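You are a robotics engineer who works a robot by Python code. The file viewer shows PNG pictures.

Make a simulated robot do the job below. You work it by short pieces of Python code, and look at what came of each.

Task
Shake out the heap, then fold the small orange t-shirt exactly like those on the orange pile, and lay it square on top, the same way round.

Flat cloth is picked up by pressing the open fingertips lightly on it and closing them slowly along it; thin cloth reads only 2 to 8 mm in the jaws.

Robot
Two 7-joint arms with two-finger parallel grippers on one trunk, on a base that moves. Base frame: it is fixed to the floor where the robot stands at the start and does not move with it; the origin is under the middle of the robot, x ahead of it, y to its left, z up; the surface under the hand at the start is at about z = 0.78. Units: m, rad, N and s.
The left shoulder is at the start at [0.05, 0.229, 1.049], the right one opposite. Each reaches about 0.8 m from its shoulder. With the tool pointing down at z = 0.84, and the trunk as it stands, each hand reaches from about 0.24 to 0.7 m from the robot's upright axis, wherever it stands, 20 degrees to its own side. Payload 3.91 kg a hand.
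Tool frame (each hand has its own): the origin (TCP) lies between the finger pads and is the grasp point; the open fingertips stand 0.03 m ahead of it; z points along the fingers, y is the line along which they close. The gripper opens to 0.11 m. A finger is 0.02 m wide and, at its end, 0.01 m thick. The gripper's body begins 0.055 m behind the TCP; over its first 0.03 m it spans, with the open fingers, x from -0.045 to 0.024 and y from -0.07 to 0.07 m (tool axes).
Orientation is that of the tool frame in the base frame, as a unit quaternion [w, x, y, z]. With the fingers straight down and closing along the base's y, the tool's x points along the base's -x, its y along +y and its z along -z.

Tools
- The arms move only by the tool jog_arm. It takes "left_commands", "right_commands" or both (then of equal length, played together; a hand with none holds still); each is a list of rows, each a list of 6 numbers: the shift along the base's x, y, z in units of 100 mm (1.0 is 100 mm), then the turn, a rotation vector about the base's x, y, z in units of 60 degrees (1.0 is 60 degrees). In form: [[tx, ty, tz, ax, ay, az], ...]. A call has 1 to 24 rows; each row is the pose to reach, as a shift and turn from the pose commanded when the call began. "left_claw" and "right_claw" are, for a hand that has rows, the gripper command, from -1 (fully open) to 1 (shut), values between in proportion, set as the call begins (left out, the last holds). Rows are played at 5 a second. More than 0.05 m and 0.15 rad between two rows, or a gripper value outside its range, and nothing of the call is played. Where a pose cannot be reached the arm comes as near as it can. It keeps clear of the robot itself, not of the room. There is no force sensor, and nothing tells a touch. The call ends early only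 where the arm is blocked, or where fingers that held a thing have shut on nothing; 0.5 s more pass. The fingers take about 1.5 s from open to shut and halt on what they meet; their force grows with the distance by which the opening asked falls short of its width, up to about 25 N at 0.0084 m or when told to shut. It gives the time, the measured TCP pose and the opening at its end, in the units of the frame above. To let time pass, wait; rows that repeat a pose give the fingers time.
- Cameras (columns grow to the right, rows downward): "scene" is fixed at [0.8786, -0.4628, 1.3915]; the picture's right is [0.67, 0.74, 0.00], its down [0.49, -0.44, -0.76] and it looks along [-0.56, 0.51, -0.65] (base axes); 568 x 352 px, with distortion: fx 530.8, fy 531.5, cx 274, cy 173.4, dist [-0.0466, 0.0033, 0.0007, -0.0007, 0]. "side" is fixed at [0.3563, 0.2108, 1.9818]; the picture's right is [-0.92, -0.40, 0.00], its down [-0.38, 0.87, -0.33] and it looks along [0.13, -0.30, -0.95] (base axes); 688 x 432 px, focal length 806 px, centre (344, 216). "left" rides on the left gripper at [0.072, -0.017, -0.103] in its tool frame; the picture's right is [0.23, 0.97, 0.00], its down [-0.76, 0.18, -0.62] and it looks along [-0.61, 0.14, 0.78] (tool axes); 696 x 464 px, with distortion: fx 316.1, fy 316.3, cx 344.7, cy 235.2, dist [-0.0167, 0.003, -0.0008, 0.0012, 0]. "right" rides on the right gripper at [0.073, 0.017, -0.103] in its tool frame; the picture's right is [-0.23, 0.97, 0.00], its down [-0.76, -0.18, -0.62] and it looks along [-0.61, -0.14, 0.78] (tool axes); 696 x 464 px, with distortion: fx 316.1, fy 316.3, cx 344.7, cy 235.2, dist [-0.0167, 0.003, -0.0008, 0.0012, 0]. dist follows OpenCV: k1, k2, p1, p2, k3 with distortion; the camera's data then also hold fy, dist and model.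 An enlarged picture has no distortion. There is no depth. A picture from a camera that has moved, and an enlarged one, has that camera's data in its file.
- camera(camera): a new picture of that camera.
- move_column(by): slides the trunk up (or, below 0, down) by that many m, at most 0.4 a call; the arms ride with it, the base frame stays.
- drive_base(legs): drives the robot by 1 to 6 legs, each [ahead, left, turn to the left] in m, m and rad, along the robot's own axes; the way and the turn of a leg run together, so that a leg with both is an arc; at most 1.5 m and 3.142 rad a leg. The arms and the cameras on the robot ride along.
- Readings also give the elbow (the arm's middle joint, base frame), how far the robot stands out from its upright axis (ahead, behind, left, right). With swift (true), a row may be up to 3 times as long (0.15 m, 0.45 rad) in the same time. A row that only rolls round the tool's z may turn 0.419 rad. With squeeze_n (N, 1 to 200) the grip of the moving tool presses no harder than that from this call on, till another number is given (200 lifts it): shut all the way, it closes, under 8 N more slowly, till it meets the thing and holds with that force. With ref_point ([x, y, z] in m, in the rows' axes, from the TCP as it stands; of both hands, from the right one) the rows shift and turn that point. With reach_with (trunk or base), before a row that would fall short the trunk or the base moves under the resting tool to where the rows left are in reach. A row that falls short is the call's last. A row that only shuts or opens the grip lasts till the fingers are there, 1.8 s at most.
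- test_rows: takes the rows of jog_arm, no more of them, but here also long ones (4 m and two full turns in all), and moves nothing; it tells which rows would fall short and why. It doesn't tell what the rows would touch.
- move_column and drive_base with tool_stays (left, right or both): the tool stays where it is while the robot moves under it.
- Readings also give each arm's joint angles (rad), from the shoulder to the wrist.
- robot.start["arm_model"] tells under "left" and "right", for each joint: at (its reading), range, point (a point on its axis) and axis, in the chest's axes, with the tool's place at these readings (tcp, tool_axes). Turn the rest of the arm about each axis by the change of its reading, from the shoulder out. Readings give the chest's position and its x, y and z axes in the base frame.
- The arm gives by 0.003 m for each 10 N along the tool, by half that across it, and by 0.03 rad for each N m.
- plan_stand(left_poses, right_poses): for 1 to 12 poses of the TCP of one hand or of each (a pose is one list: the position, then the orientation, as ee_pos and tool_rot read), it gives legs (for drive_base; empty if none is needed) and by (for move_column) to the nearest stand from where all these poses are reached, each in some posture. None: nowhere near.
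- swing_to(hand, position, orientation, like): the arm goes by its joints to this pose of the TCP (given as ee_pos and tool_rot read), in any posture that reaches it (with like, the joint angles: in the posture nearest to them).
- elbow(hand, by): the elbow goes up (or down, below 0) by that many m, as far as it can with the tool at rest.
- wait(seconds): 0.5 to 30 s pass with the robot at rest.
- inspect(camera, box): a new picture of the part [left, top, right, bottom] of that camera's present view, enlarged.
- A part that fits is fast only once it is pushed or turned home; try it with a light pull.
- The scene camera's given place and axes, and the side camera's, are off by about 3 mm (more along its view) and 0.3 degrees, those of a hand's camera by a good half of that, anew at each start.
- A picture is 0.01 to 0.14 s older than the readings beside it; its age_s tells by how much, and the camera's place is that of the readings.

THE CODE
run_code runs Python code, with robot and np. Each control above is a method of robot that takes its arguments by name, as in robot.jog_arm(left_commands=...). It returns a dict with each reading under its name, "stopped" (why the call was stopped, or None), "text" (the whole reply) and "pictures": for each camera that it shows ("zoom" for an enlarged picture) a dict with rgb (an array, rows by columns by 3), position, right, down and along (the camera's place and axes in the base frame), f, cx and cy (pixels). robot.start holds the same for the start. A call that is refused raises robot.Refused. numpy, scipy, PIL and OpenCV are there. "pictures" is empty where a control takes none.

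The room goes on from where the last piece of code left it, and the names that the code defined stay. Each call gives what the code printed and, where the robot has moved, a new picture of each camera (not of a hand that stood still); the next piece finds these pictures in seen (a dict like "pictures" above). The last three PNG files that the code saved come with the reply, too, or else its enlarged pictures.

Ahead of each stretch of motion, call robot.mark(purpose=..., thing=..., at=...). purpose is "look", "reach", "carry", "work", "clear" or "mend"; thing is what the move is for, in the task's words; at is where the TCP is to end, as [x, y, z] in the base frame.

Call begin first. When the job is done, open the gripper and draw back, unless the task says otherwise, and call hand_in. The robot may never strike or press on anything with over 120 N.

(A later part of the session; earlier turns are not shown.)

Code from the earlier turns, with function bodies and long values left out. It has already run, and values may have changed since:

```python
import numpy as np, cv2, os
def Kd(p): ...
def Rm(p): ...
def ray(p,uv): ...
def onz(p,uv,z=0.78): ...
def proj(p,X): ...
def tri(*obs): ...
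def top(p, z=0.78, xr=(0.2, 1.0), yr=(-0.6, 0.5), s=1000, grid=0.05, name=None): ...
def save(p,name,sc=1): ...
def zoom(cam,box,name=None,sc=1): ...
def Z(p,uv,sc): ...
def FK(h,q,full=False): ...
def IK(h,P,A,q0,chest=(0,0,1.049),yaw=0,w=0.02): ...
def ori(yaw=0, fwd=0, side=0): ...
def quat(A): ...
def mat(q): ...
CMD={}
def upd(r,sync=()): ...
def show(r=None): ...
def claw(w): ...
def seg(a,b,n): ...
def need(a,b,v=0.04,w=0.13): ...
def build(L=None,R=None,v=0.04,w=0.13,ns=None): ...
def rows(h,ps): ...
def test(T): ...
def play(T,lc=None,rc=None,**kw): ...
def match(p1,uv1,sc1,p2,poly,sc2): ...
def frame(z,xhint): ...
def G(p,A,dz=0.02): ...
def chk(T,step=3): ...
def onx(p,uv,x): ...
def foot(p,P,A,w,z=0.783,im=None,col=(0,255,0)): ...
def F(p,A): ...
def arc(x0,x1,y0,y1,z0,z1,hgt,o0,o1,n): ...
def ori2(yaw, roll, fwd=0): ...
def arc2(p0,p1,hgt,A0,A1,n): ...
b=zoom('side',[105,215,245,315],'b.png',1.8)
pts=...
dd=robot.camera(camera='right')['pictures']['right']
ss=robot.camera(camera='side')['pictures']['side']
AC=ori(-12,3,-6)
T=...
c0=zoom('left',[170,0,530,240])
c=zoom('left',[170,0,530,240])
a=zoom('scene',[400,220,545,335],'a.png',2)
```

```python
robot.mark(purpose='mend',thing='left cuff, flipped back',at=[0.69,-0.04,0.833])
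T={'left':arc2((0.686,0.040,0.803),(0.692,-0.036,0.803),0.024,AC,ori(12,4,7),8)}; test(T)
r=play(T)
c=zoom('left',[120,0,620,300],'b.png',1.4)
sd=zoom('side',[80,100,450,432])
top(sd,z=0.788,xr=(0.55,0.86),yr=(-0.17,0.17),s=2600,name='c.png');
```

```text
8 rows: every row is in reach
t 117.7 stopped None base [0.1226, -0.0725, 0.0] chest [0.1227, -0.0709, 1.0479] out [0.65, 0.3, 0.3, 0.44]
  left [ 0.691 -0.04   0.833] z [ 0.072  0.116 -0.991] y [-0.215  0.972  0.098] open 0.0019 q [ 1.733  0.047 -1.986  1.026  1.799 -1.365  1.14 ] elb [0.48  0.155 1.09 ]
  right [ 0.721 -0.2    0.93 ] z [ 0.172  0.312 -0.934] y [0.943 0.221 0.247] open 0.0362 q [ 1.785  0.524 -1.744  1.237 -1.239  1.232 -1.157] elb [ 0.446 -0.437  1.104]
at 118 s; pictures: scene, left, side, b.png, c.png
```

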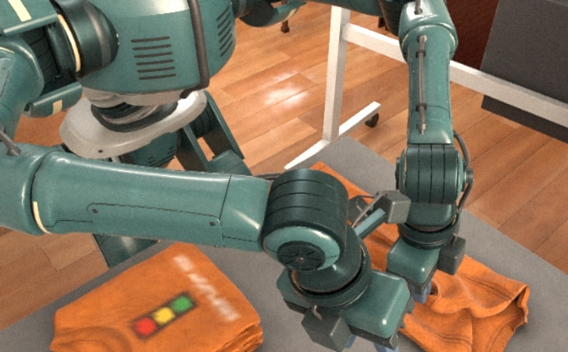

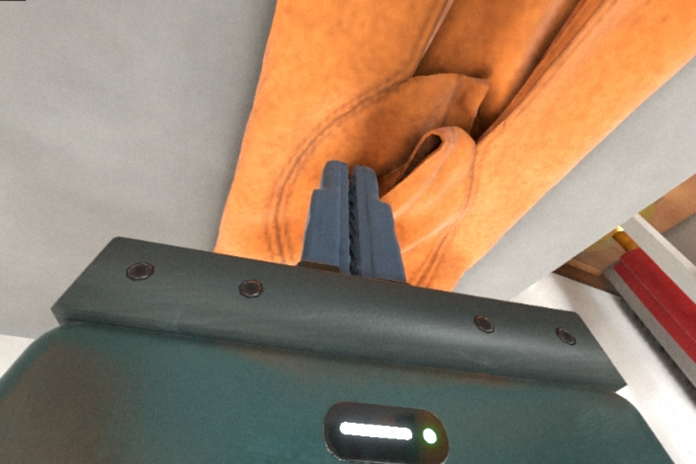

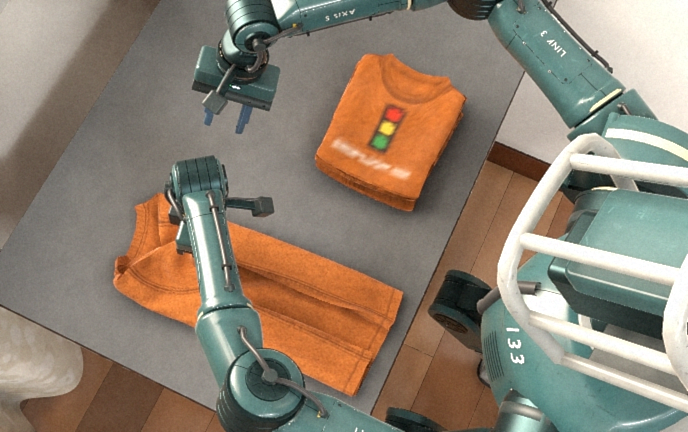

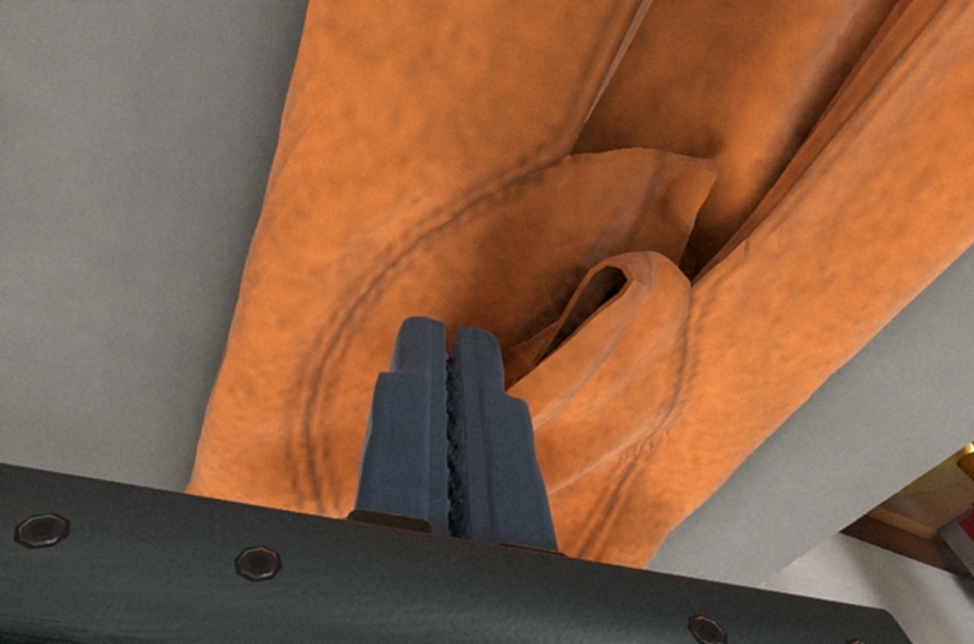

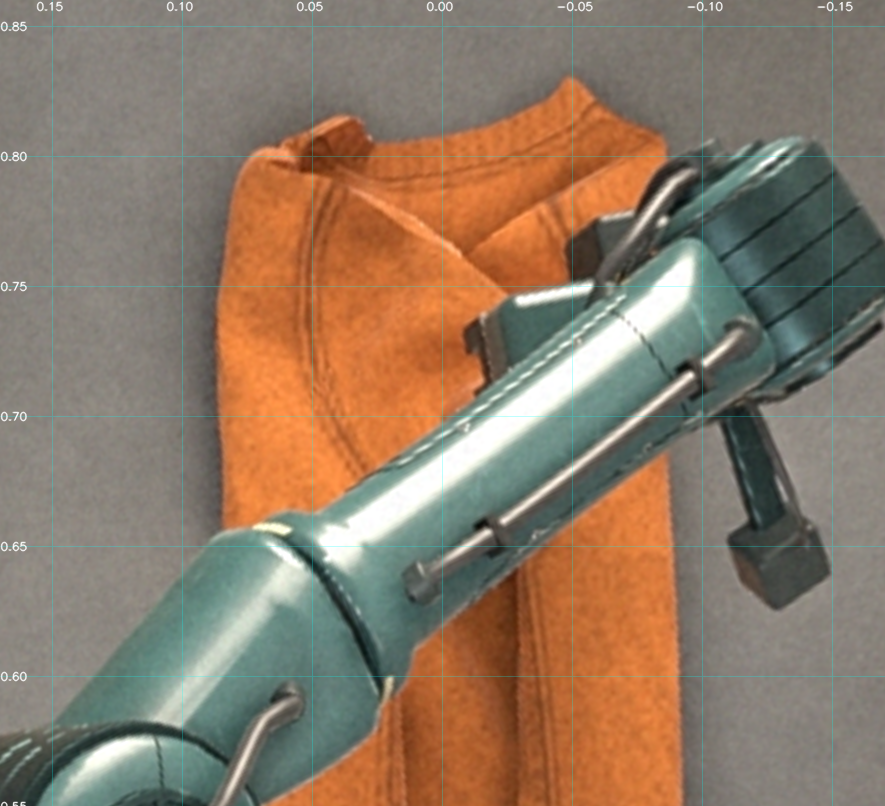

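```python
robot.mark(purpose='clear',thing='left cuff',at=[0.69,-0.058,0.87])
pl=CMD['left'][0]
r=play(build(L=[(pl+[0.002,-0.017,0],None),(pl+[0.002,-0.017,0],None)],ns=[2,1]),lc=claw(0.036))
robot.mark(purpose='reach',thing='shoulders of the small orange t-shirt',at=[0.795,-0.08,0.88])
AFL=ori(-70,3,-15); AFR=ori(-110,3,20)
pl=CMD['left'][0]
T=build(L=[(pl+[0,0,0.045],None),F((0.72,0.06,0.875),ori(-35,4,-8)),F((0.735,0.097,0.865),AFL)],R=[((0.72,-0.20,0.93),None),((0.72,-0.17,0.925),ori(-88,8,19)),F((0.74,-0.055,0.86),AFR)],v=[0.025,0.035,0.035],w=0.145); test(T); chk(T,30)
r=play(T)
r=robot.drive_base(legs=[[0.047,-0.025,0]]); upd(r,('left','right')); show()
c=zoom('left',[120,0,620,300],'b.png',1.4); d=zoom('right',[120,0,620,300],'a.png',1.4)
sd=zoom('side',[80,100,450,432])
top(sd,z=0.788,xr=(0.35,0.86),yr=(-0.17,0.17),s=1900,name='c.png');
```

```text
t 118.6 stopped None base [0.1226, -0.0725, 0.0] chest [0.1226, -0.0709, 1.0479] out [0.65, 0.3, 0.3, 0.44]
  left [ 0.692 -0.057  0.832] z [ 0.063  0.121 -0.991] y [-0.213  0.971  0.105] open 0.036 q [ 1.712 -0.014 -1.976  0.948  1.803 -1.389  1.126] elb [0.48  0.136 1.084]
  right [ 0.721 -0.2    0.93 ] z [ 0.172  0.312 -0.934] y [0.944 0.22  0.247] open 0.0362 q [ 1.785  0.524 -1.744  1.237 -1.239  1.232 -1.157] elb [ 0.446 -0.437  1.104]
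13 rows: every row is in reach
l 0 [ 0.692 -0.057  0.855] [ 1.754 -0.004 -1.959  0.963  1.817 -1.42   1.124] 0.0 0.0 elb [0.479 0.138 1.097]
l 12 [0.733 0.105 0.894] [ 1.688  0.49  -1.706  1.021  1.904 -1.383 -0.719] 0.0 0.0 elb [0.454 0.287 1.078]
r 0 [ 0.72 -0.2   0.93] [ 1.786  0.52  -1.746  1.237 -1.24   1.235 -1.154] 0.0 0.0 elb [ 0.446 -0.437  1.104]
r 12 [ 0.738 -0.065  0.888] [ 1.677  0.068 -1.764  0.755 -1.113  1.268 -0.595] 0.0 0.0 elb [ 0.482 -0.301  1.077]
t 121.8 stopped None base [0.1226, -0.0725, 0.0] chest [0.1226, -0.0709, 1.0488] out [0.68, 0.3, 0.42, 0.3]
  left [0.734 0.105 0.893] z [ 0.05  -0.263 -0.964] y [ 0.941  0.335 -0.042] open 0.036 q [ 1.676  0.487 -1.688  1.012  1.894 -1.388 -0.724] elb [0.454 0.286 1.076]
  right [ 0.739 -0.066  0.888] z [ 0.048  0.341 -0.939] y [ 0.941 -0.331 -0.072] open 0.0362 q [ 1.669  0.072 -1.747  0.754 -1.127  1.276 -0.592] elb [ 0.482 -0.302  1.076]
t 123.0 stopped None base [0.17, -0.0948, -0.002] chest [0.1689, -0.0948, 1.0489] out [0.68, 0.3, 0.42, 0.3]
  left [0.78  0.081 0.893] z [ 0.051 -0.263 -0.964] y [ 0.94   0.337 -0.042] open 0.036 q [ 1.677  0.489 -1.688  1.014  1.894 -1.388 -0.721] elb [0.5   0.263 1.077]
  right [ 0.785 -0.089  0.888] z [ 0.048  0.343 -0.938] y [ 0.941 -0.331 -0.073] open 0.0362 q [ 1.67   0.07  -1.747  0.754 -1.129  1.274 -0.592] elb [ 0.528 -0.325  1.076]
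at 123 s; pictures: scene, right, left, side, b.png, a.png, c.png
```

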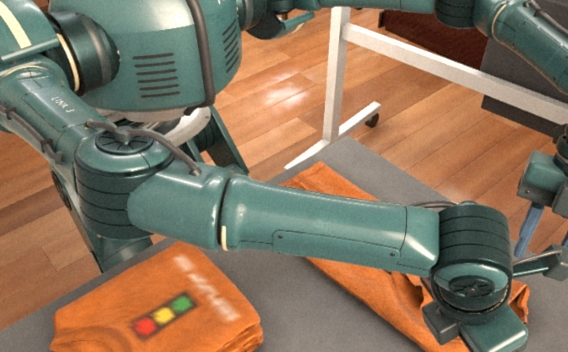

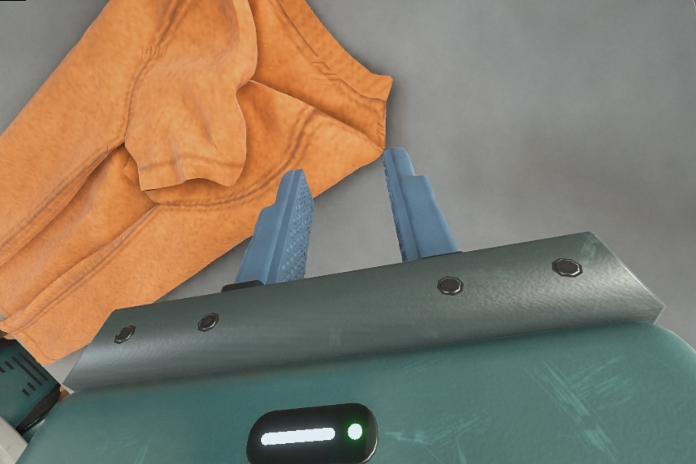

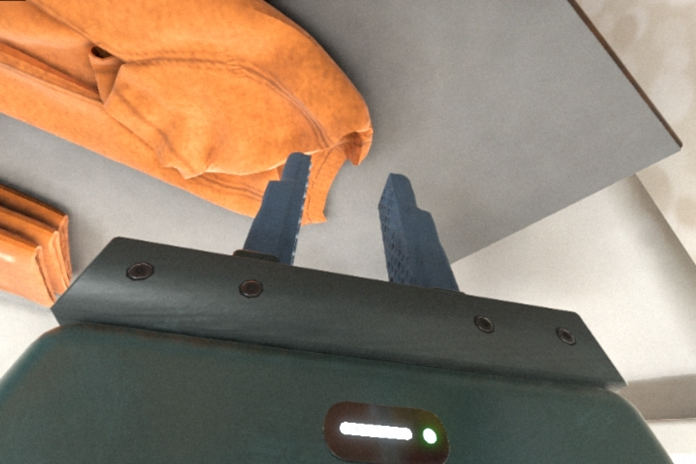

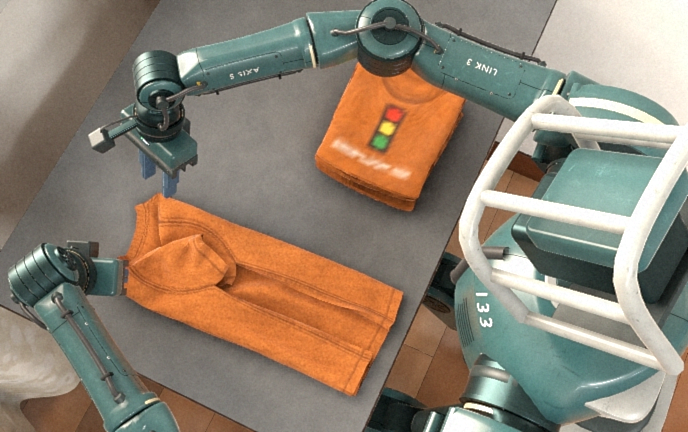

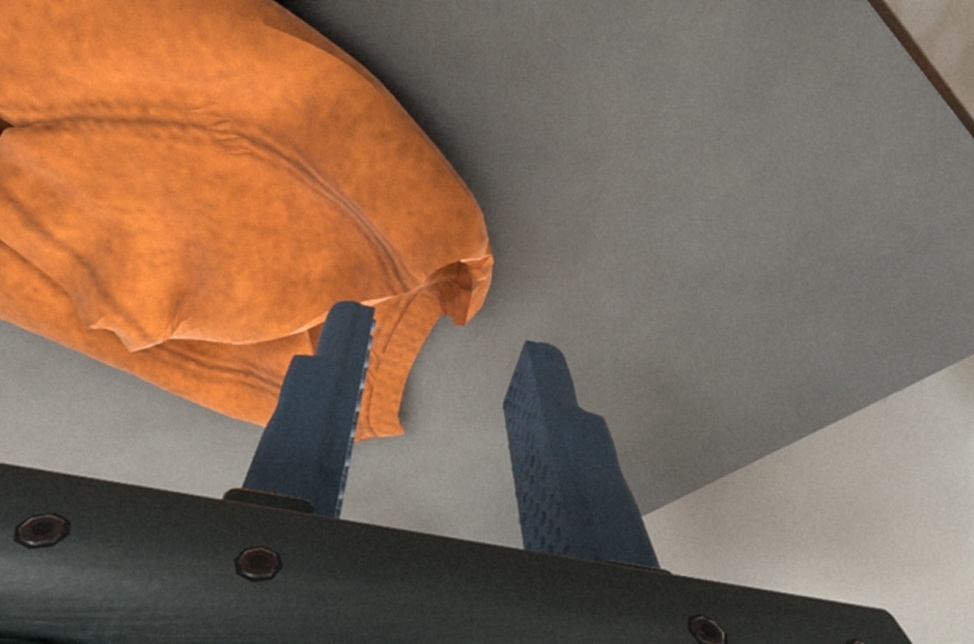

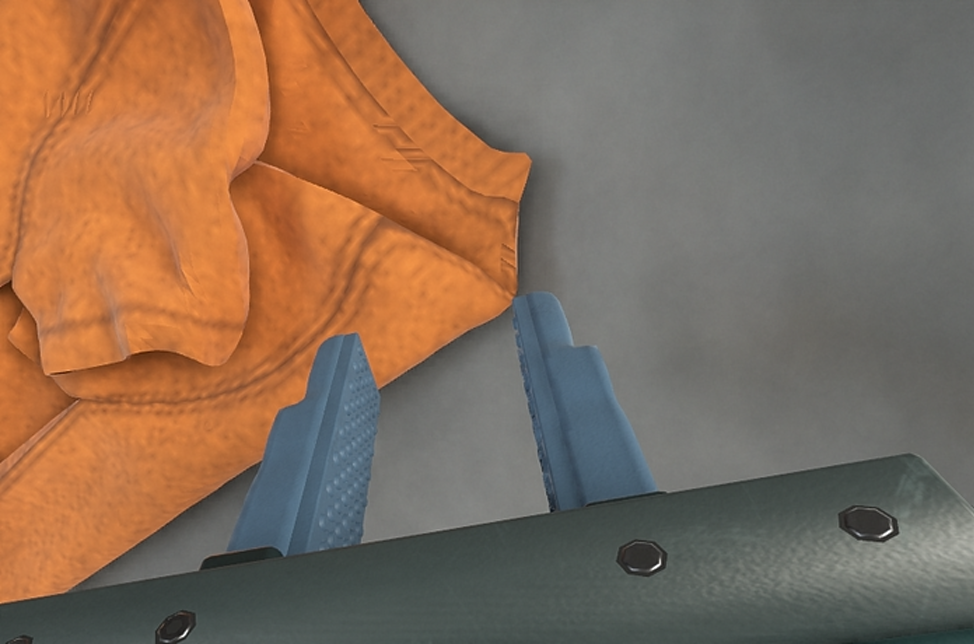

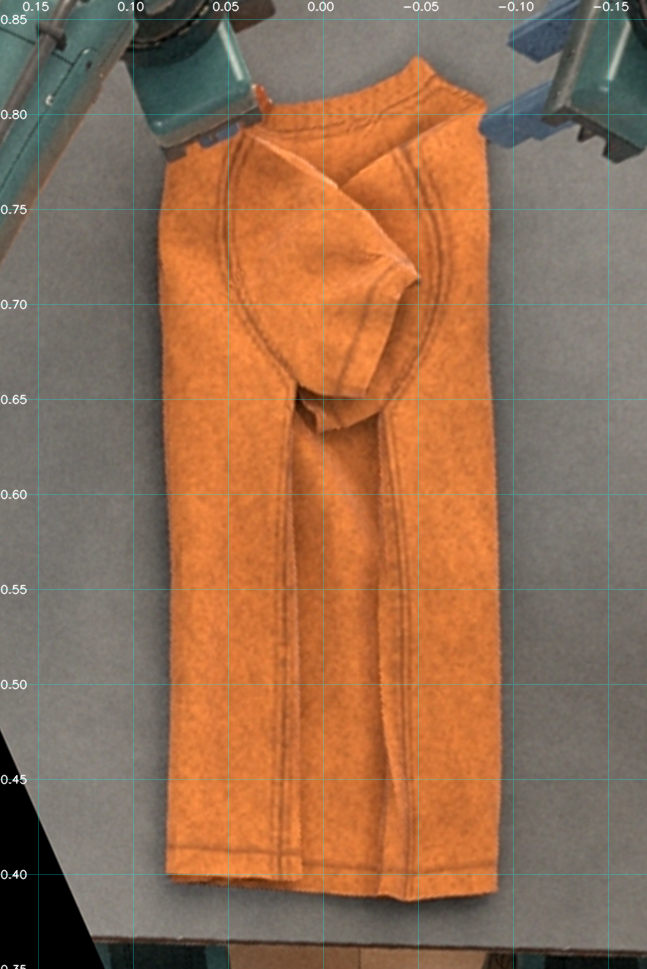

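```python
ss=robot.camera(camera='side')['pictures']['side']
print('R corner',tri(Z(d,(515,298),1.4),(ss,(159,193))),onz(d,(515/1.4,298/1.4),0.79))
print('R tip',tri(Z(d,(530,157),1.4),(ss,(135.5,207))))
b=zoom('side',[105,215,245,315])
print('L loop',tri(Z(c,(487,255),1.4),Z(b,(178,497),1.8)))
FLp=np.array([0.789,0.070,0.792]); FRp=np.array([0.802,-0.073,0.783])
save(foot(c,F(FLp,AFL)[0],AFL,0.036,z=None),'b.png',1.4); save(foot(d,F(FRp,AFR)[0],AFR,0.036,z=None),'a.png',1.4)
T=build(L=[F(FLp+[0,0,0.035],AFL),F(FLp,AFL)],R=[F(FRp+[0,0,0.03],AFR),F(FRp+[0,0,0.004],AFR)],v=[0.025,0.014]); test(T); chk(T,30)
```

```text
R corner (array([ 0.804, -0.081,  0.795]), [0.002408928492593284, 0.0024089284925932013]) [ 0.804 -0.079  0.79 ]
R tip (array([ 0.828, -0.046,  0.794]), [0.002812283620972387, 0.0028122836209724016])
L loop (array([0.795, 0.065, 0.798]), [0.001818129325639571, 0.0018181293256396486])
6 rows: every row is in reach
l 0 [0.782 0.08  0.881] [ 1.656  0.486 -1.694  1.008  1.887 -1.367 -0.728] 0.0 0.0 elb [0.501 0.262 1.071]
l 5 [0.787 0.078 0.821] [ 1.556  0.455 -1.716  0.956  1.861 -1.273 -0.768] 0.0 0.0 elb [0.506 0.253 1.042]
r 0 [ 0.79  -0.087  0.873] [ 1.636  0.033 -1.75   0.686 -1.132  1.265 -0.629] 0.0 0.0 elb [ 0.529 -0.314  1.066]
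r 5 [ 0.8   -0.083  0.815] [ 1.522 -0.061 -1.761  0.493 -1.142  1.221 -0.744] 0.0 0.0 elb [ 0.527 -0.285  1.03 ]
at 123 s; pictures: scene, side, b.png, a.png
```

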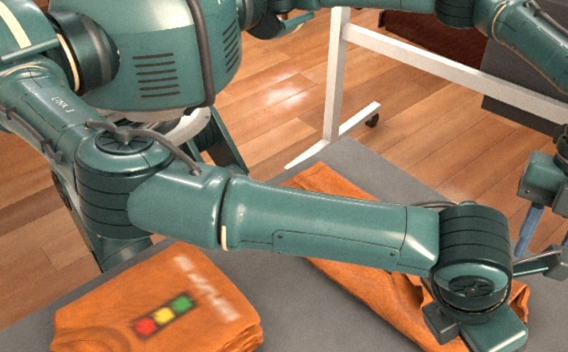

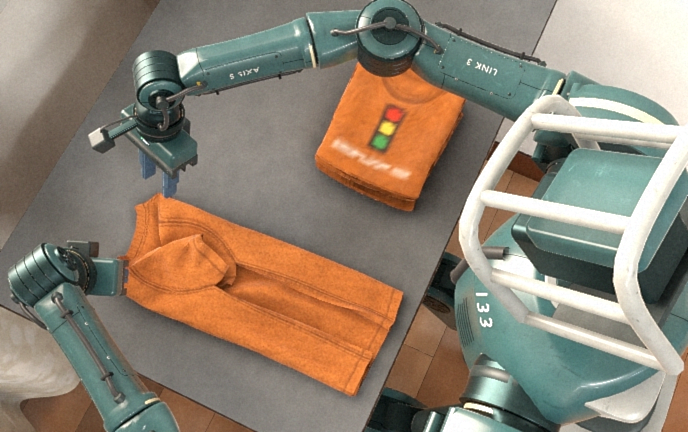

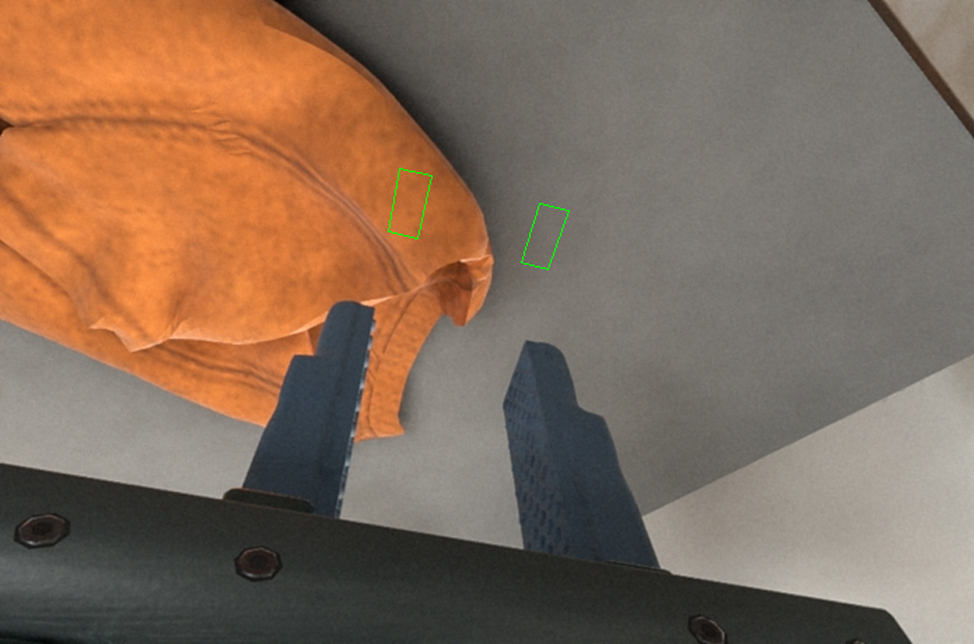

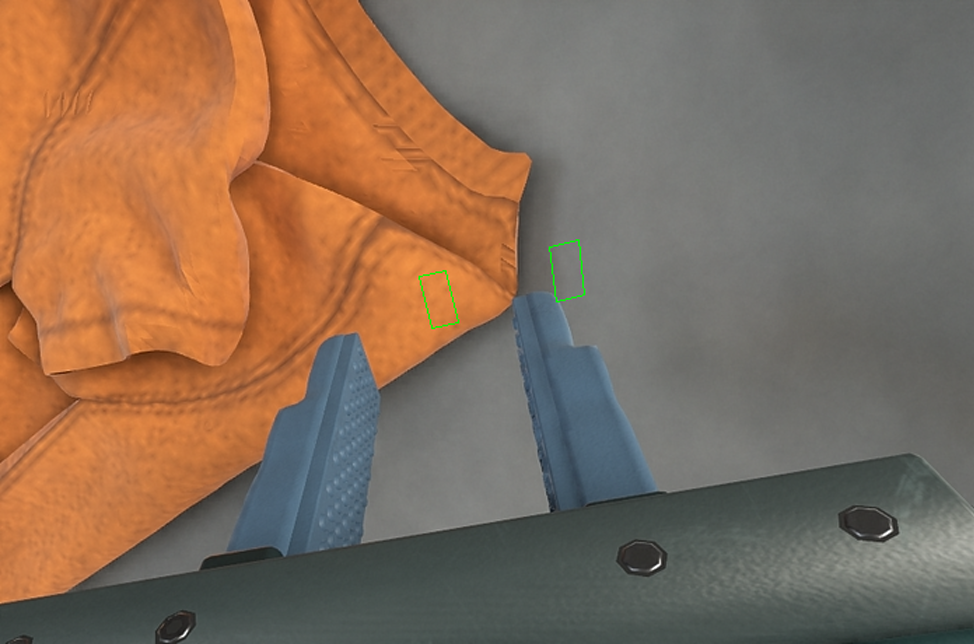

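```python
robot.mark(purpose='reach',thing='shoulders of the small orange t-shirt',at=[0.80,-0.082,0.817])
FLp=np.array([0.790,0.066,0.788]); FRp=np.array([0.801,-0.072,0.789])
T=build(L=[F(FLp+[0,0,0.035],AFL),F(FLp,AFL)],R=[F(FRp+[0,0,0.03],AFR),F(FRp,AFR)],v=[0.025,0.014])
r=play(T)
c0=zoom('left',[170,0,530,240]); d0=zoom('right',[170,0,530,240])
pl,pr=CMD['left'][0],CMD['right'][0]
sl=np.array([-0.0075,-0.0027,0]); sr=np.array([-0.013,0.0046,0])
r=play(build(L=[(pl+sl,None),(pl+sl,None)],R=[(pr+sr,None),(pr+sr,None)],ns=[2,2]),lc=1,rc=1)
c=zoom('left',[170,0,530,240]); d=zoom('right',[170,0,530,240])
save(np.vstack([np.hstack([c0['rgb'],c['rgb']]),np.hstack([d0['rgb'],d['rgb']])]),'a.png')
```

```text
t 124.4 stopped None base [0.1703, -0.095, -0.002] chest [0.1684, -0.0949, 1.0491] out [0.69, 0.3, 0.41, 0.3]
  left [0.788 0.073 0.818] z [ 0.055 -0.256 -0.965] y [ 0.94   0.338 -0.036] open 0.036 q [ 1.536  0.438 -1.684  0.942  1.831 -1.278 -0.764] elb [0.507 0.248 1.036]
  right [ 0.8   -0.082  0.82 ] z [ 0.051  0.346 -0.937] y [ 0.941 -0.33  -0.07 ] open 0.0362 q [ 1.529 -0.045 -1.754  0.52  -1.148  1.22  -0.728] elb [ 0.527 -0.29   1.033]
t 125.3 stopped None base [0.1703, -0.0949, -0.002] chest [0.1684, -0.0945, 1.0472] out [0.68, 0.3, 0.41, 0.3]
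  left [0.78  0.07  0.817] z [ 0.057 -0.258 -0.965] y [ 0.94   0.338 -0.035] open 0.0034 q [ 1.562  0.459 -1.733  1.004  1.859 -1.25  -0.731] elb [0.505 0.255 1.042]
  right [ 0.786 -0.077  0.821] z [ 0.06   0.343 -0.938] y [ 0.942 -0.33  -0.06 ] open 0.0029 q [ 1.553  0.019 -1.772  0.691 -1.171  1.173 -0.627] elb [ 0.529 -0.31   1.038]
at 126 s; pictures: scene, right, left, side, a.png
```

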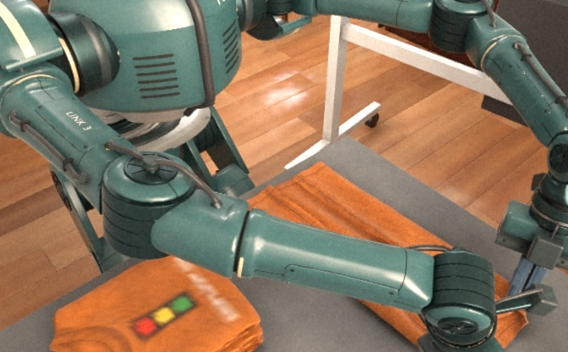

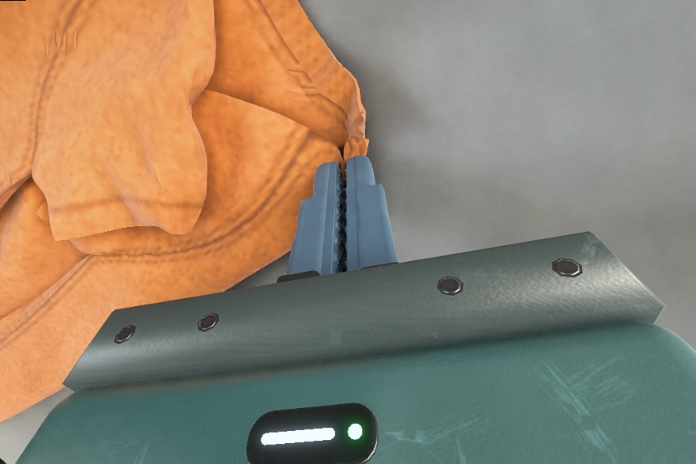

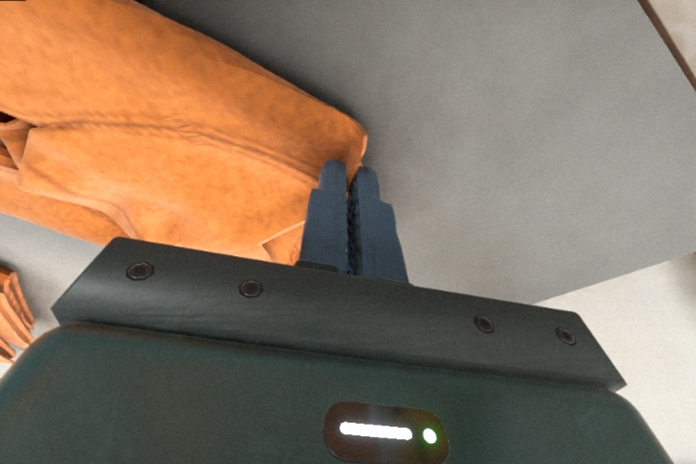

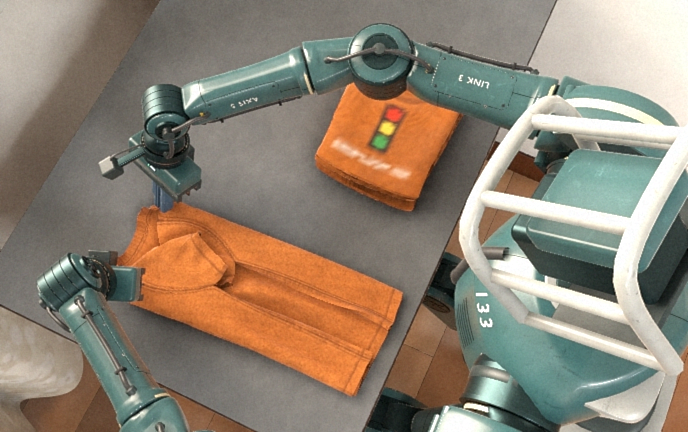

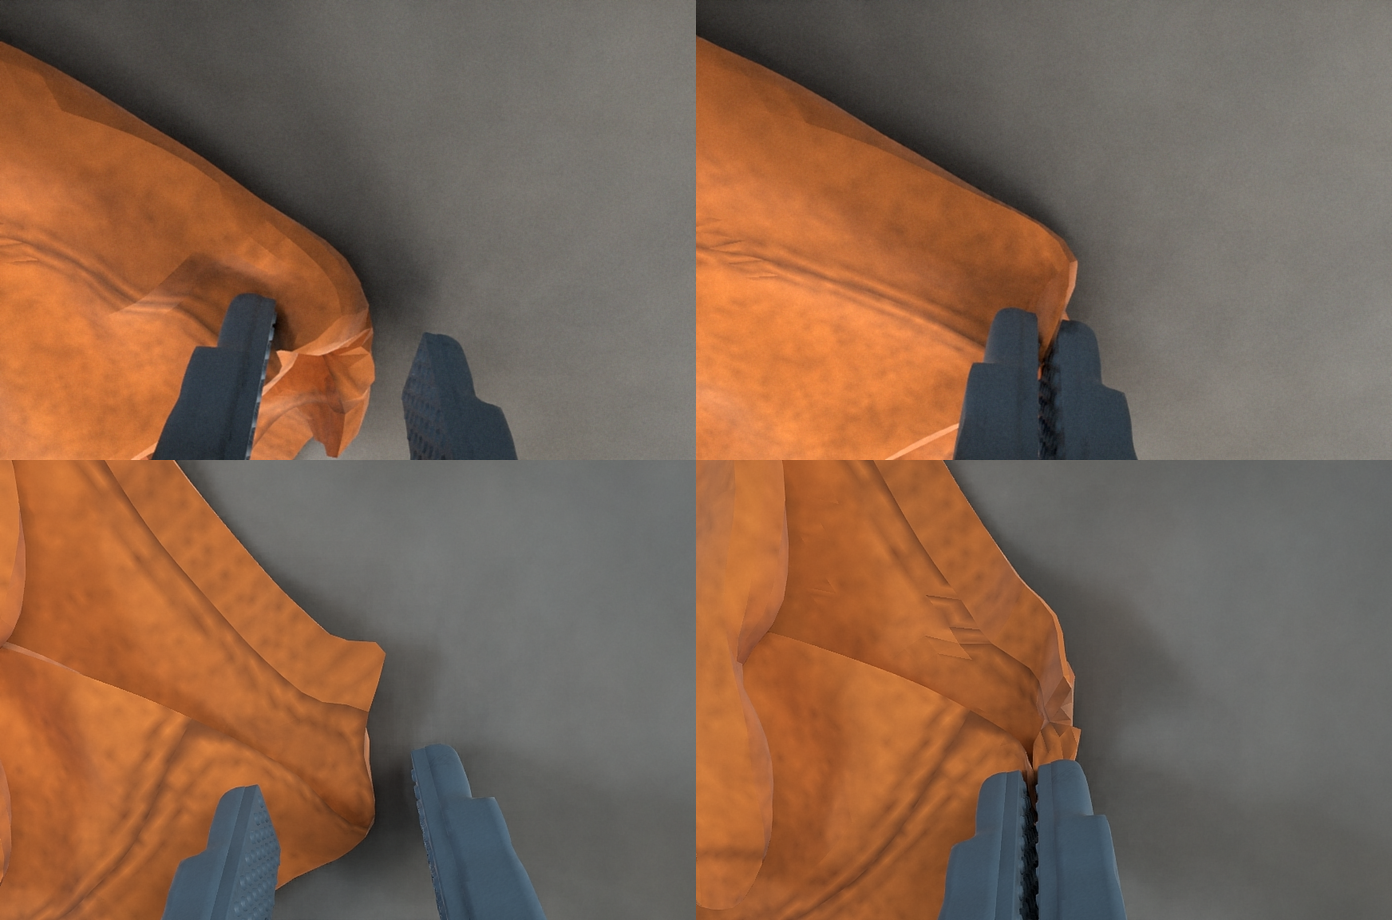

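```python
robot.mark(purpose='work',thing='fold the small orange t-shirt in half, collar onto the hem',at=[0.40,-0.075,0.825])
T=build(L=[F((0.773,0.062,0.83),ori(-74,6,-15)),F((0.745,0.063,0.885),ori(-80,13,-16)),F((0.70,0.063,0.92),ori(-86,22,-17))],
        R=[F((0.779,-0.067,0.834),ori(-106,6,20)),F((0.748,-0.068,0.889),ori(-100,13,20)),F((0.70,-0.068,0.924),ori(-94,22,20))],v=0.022); test(T)
r=play(T)
if min(r['left_opening'],r['right_opening'])>0.002:
    r=robot.drive_base(legs=[[-0.175,0.0,0]]); upd(r,('left','right')); show()
a=zoom('scene',[200,100,568,352],'a.png',2)
```

```text
9 rows: every row is in reach
t 127.8 stopped None base [0.1703, -0.095, -0.002] chest [0.169, -0.095, 1.0496] out [0.55, 0.3, 0.52, 0.38]
  left [0.689 0.071 0.947] z [ 0.366 -0.288 -0.885] y [0.93  0.125 0.344] open 0.0031 q [ 1.812  0.866 -1.674  1.822  1.597 -1.147 -0.52 ] elb [0.428 0.358 1.099]
  right [ 0.689 -0.079  0.95 ] z [ 0.368  0.337 -0.867] y [ 0.93  -0.134  0.343] open 0.0026 q [ 1.953  0.36  -1.85   1.649 -1.504  0.96  -0.176] elb [ 0.497 -0.414  1.156]
t 129.6 stopped None base [-0.0087, -0.0959, -0.001] chest [-0.0051, -0.0952, 1.0499] out [0.55, 0.3, 0.52, 0.38]
  left [0.514 0.071 0.947] z [ 0.373 -0.286 -0.883] y [0.928 0.125 0.351] open 0.0031 q [ 1.812  0.869 -1.674  1.826  1.592 -1.145 -0.518] elb [0.254 0.358 1.099]
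  right [ 0.515 -0.079  0.95 ] z [ 0.366  0.335 -0.868] y [ 0.93  -0.134  0.341] open 0.0026 q [ 1.951  0.358 -1.85   1.648 -1.503  0.96  -0.178] elb [ 0.323 -0.414  1.155]
at 130 s; pictures: scene, right, left, side, a.png
```

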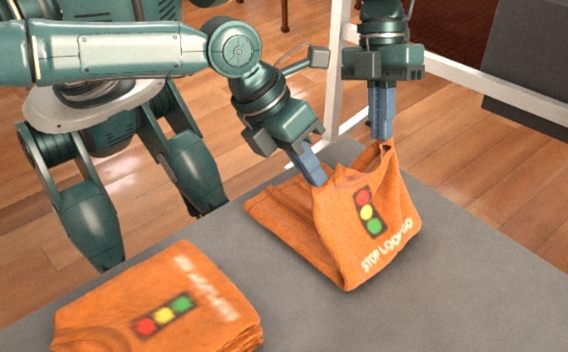

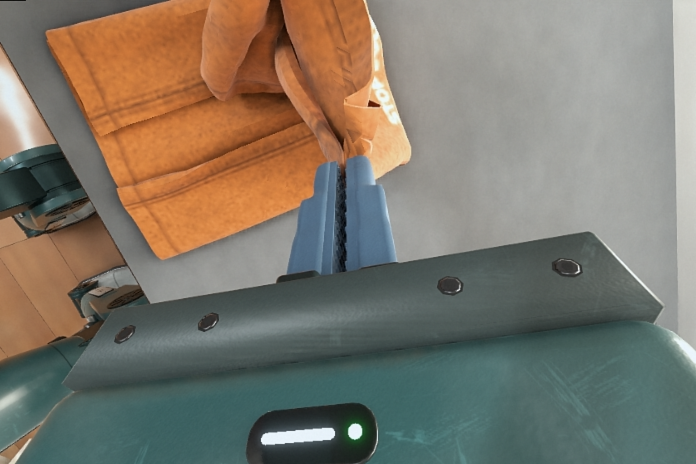

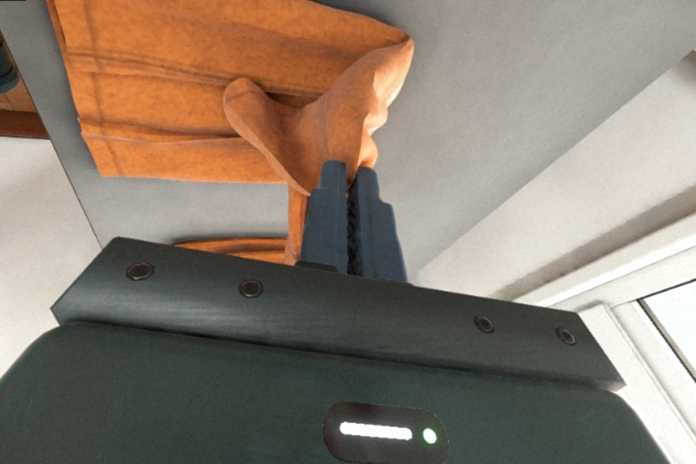

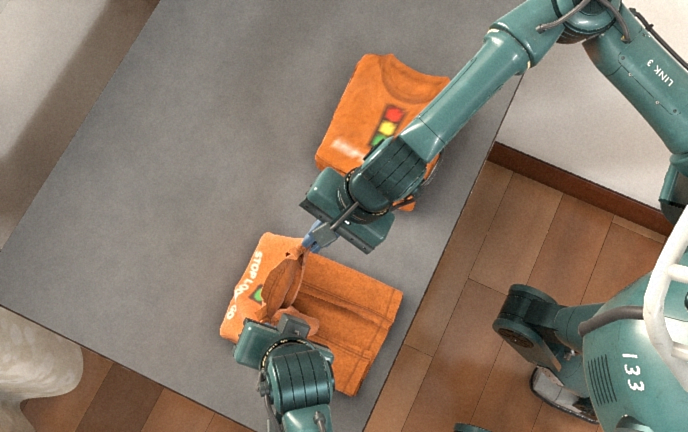

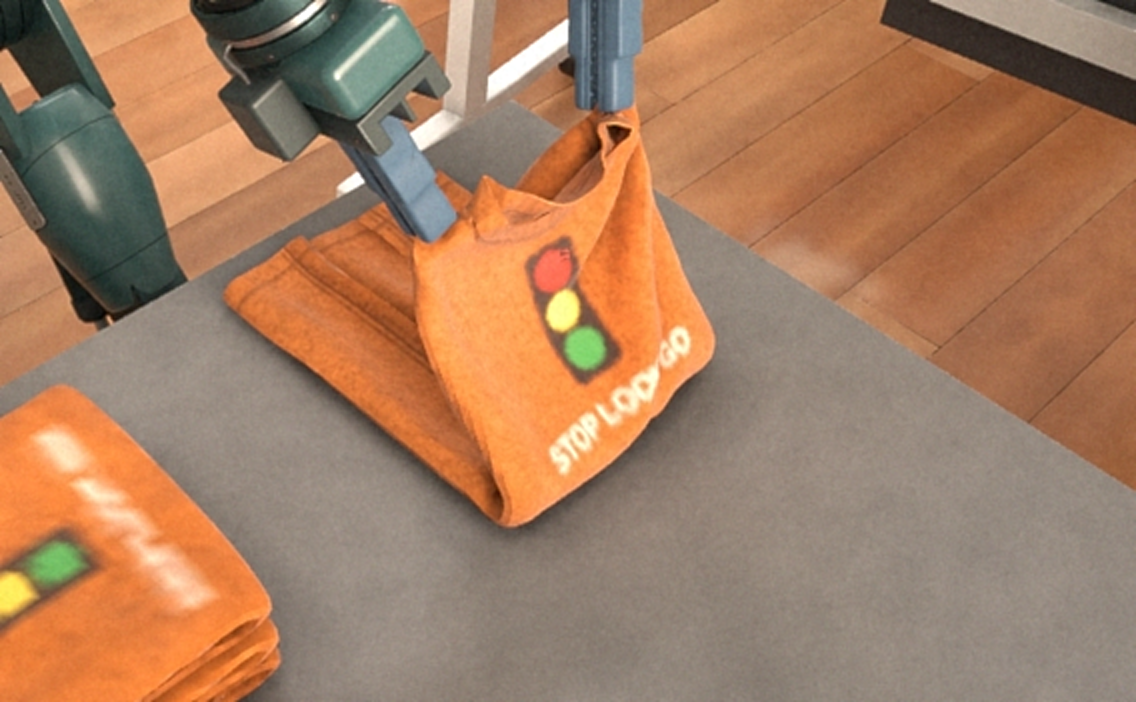

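```python
c=zoom('left',[150,0,450,230],'b.png',1.5); d=zoom('right',[130,0,430,200],'a.png',1.5)
b=zoom('side',[205,215,385,370],'c.png',1.8)
```

```text
at 130 s; pictures: b.png, a.png, c.png
```

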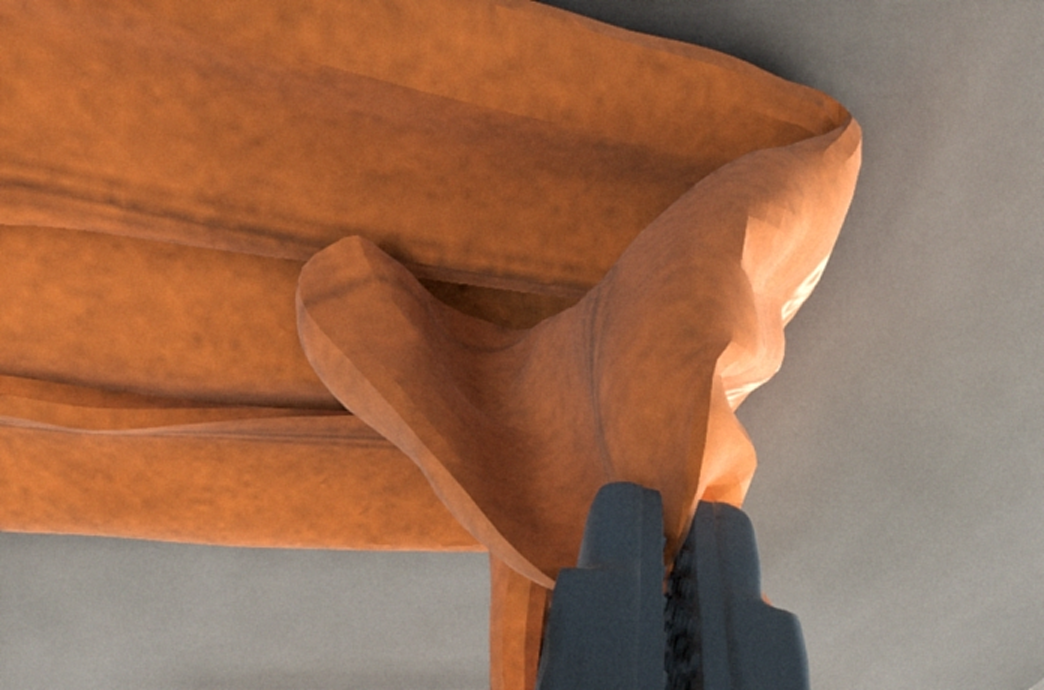

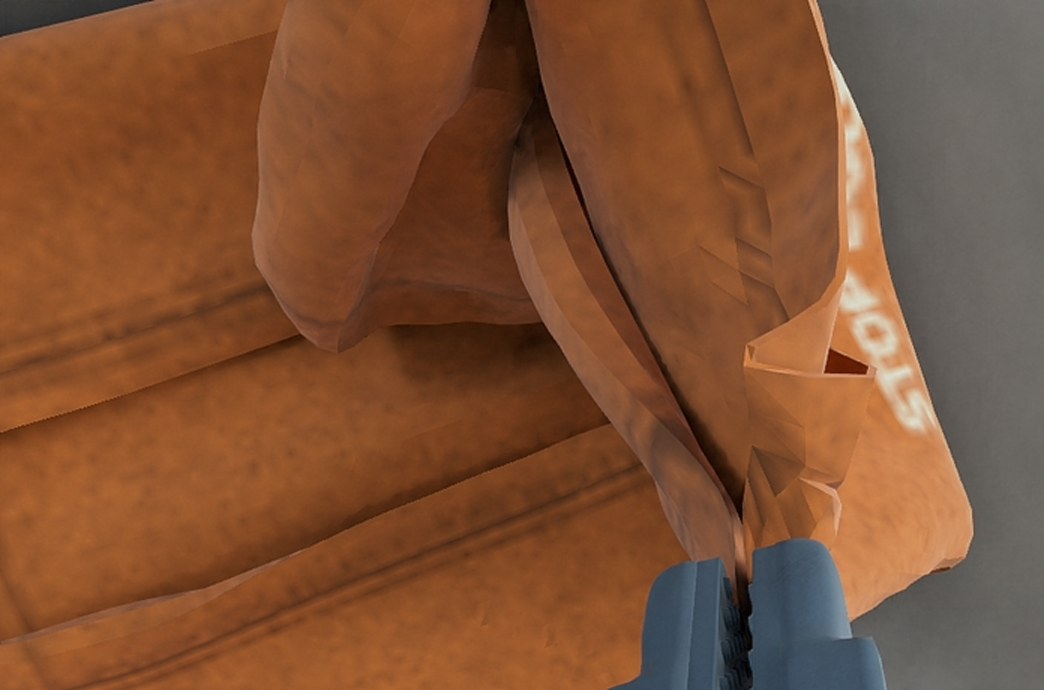

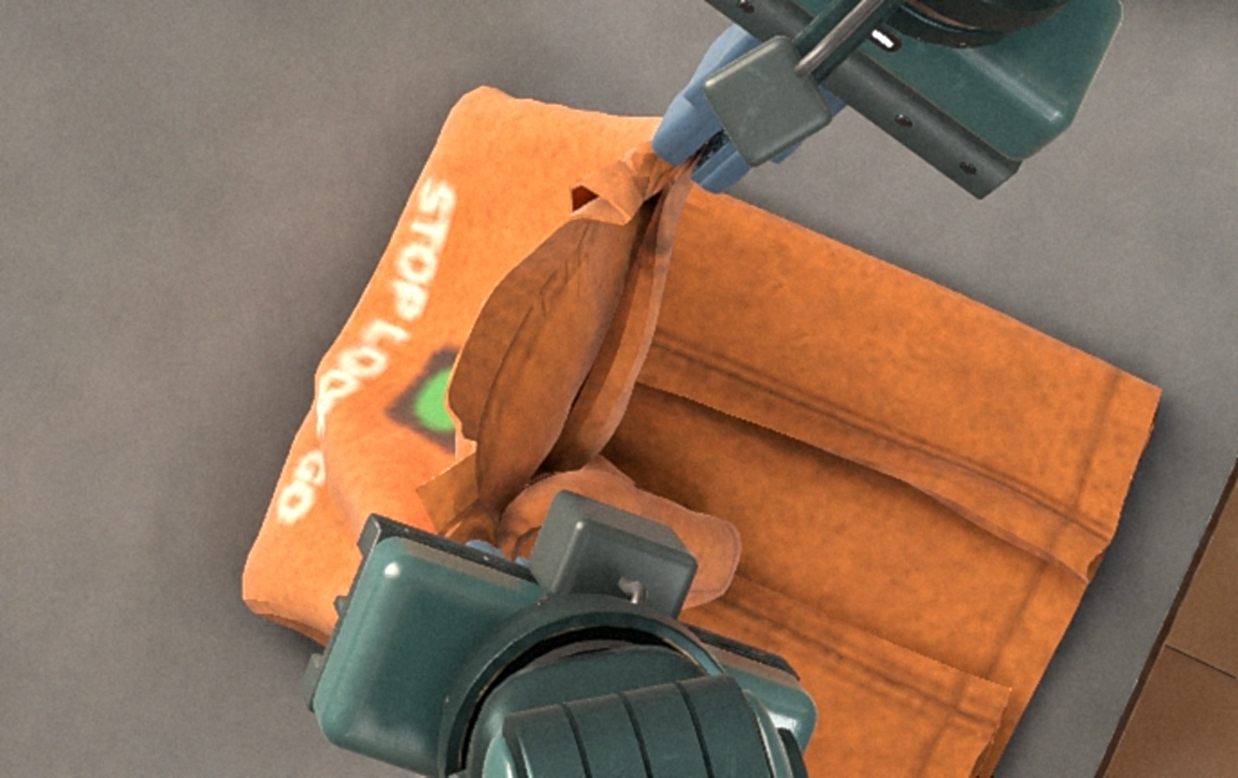

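```python
print('tip',tri(Z(c,(352,238),1.5),Z(d,(337,350),1.5)), tri(Z(c,(300,290),1.5),Z(b,(740,550),1.8)))
print('under corner',tri(Z(d,(540,322),1.5),Z(b,(600,457),1.8)))
print('fold L',tri(Z(c,(858,130),1.5),Z(b,(245,590),1.8)),'fold R',tri(Z(d,(968,550),1.5),Z(b,(482,88),1.8)))
sd=zoom('side',[80,100,450,432])
top(sd,z=0.788,xr=(0.35,0.7),yr=(-0.17,0.17),s=2200,name='c.png');
```

```text
tip (array([0.493, 0.014, 0.778]), [0.005831305718712765, 0.005831305718712887]) (array([0.486, 0.006, 0.789]), [0.0009362388899211232, 0.0009362388899211945])
under corner (array([ 0.534, -0.001,  0.802]), [0.001472606738138701, 0.0014726067381386184])
fold L (array([0.616, 0.076, 0.793]), [0.0008463078458254296, 0.0008463078458253905]) fold R (array([ 0.614, -0.087,  0.81 ]), [0.00164343280111378, 0.0016434328011138456])
at 130 s; pictures: c.png
```

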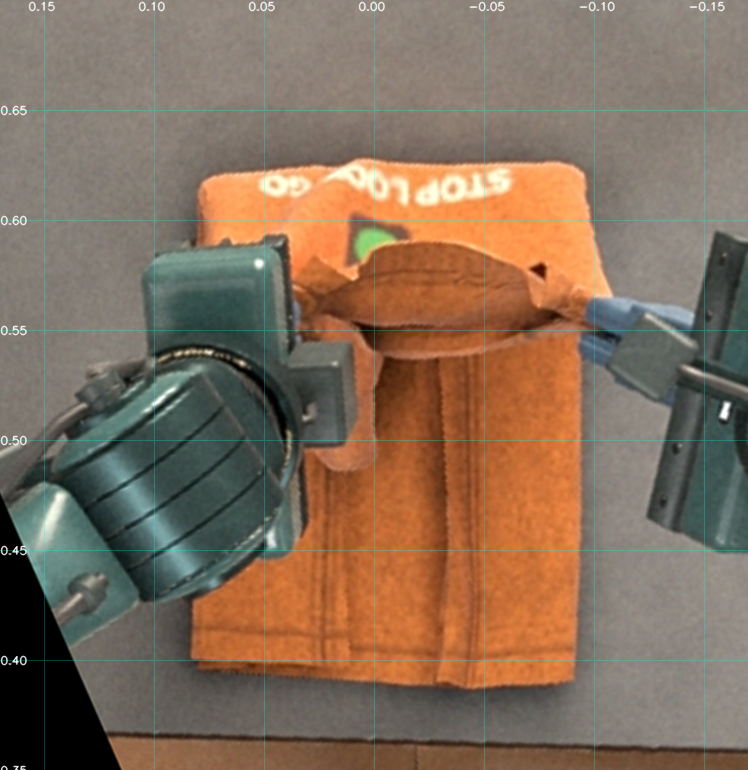

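```python
W=[(0.512,-0.028,0.93,24),(0.478,-0.03,0.897,30),(0.445,-0.014,0.857,38),(0.42,-0.002,0.825,45)]
yl=[0.063,0.064,0.065,0.066]; yr=[-0.068,-0.069,-0.070,-0.071]; yw=[0,3,6,8]
T=build(L=[F((x+0.002,yl[i]+dy,z),ori(-88-yw[i],f,-17)) for i,(x,dy,z,f) in enumerate(W)],R=[F((x,yr[i]+dy,z+0.003),ori(-92+yw[i],f,20)) for i,(x,dy,z,f) in enumerate(W)],v=0.02); test(T); chk(T,30)
r=play(T)
a=zoom('scene',[200,100,500,320],'a.png',2)
c=zoom('left',[60,0,560,300],'b.png',1.4)
sd=zoom('side',[180,190,450,420])
top(sd,z=0.795,xr=(0.33,0.68),yr=(-0.17,0.17),s=2400,name='c.png');
```

```text
11 rows: every row is in reach
l 0 [0.508 0.057 0.952] [ 1.825  0.854 -1.673  1.863  1.564 -1.145 -0.474] 0.0 0.0 elb [0.257 0.354 1.103]
l 10 [0.401 0.072 0.845] [ 1.512  1.132 -1.868  2.476  0.447 -1.032  0.019] 0.0 0.0 elb [0.193 0.406 1.035]
r 0 [ 0.508 -0.092  0.955] [ 1.973  0.404 -1.855  1.71  -1.524  0.958 -0.175] 0.0 0.0 elb [ 0.316 -0.428  1.159]
r 10 [ 0.399 -0.082  0.848] [ 1.764  0.313 -2.037  2.25  -2.607  1.243  0.606] 0.0 0.0 elb [ 0.341 -0.403  1.099]
t 132.9 stopped None base [-0.0063, -0.0945, -0.002] chest [-0.0056, -0.0952, 1.0498] out [0.44, 0.3, 0.56, 0.37]
  left [0.401 0.072 0.845] z [ 0.693 -0.263 -0.671] y [0.698 0.012 0.716] open 0.0031 q [ 1.531  1.126 -1.885  2.471  0.454 -1.026  0.026] elb [0.194 0.406 1.038]
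  right [ 0.4   -0.082  0.848] z [ 0.692  0.306 -0.653] y [ 0.693 -0.031  0.72 ] open 0.0026 q [ 1.799  0.3   -2.066  2.248 -2.599  1.222  0.639] elb [ 0.341 -0.398  1.109]
at 133 s; pictures: scene, right, left, side, a.png, b.png, c.png
```

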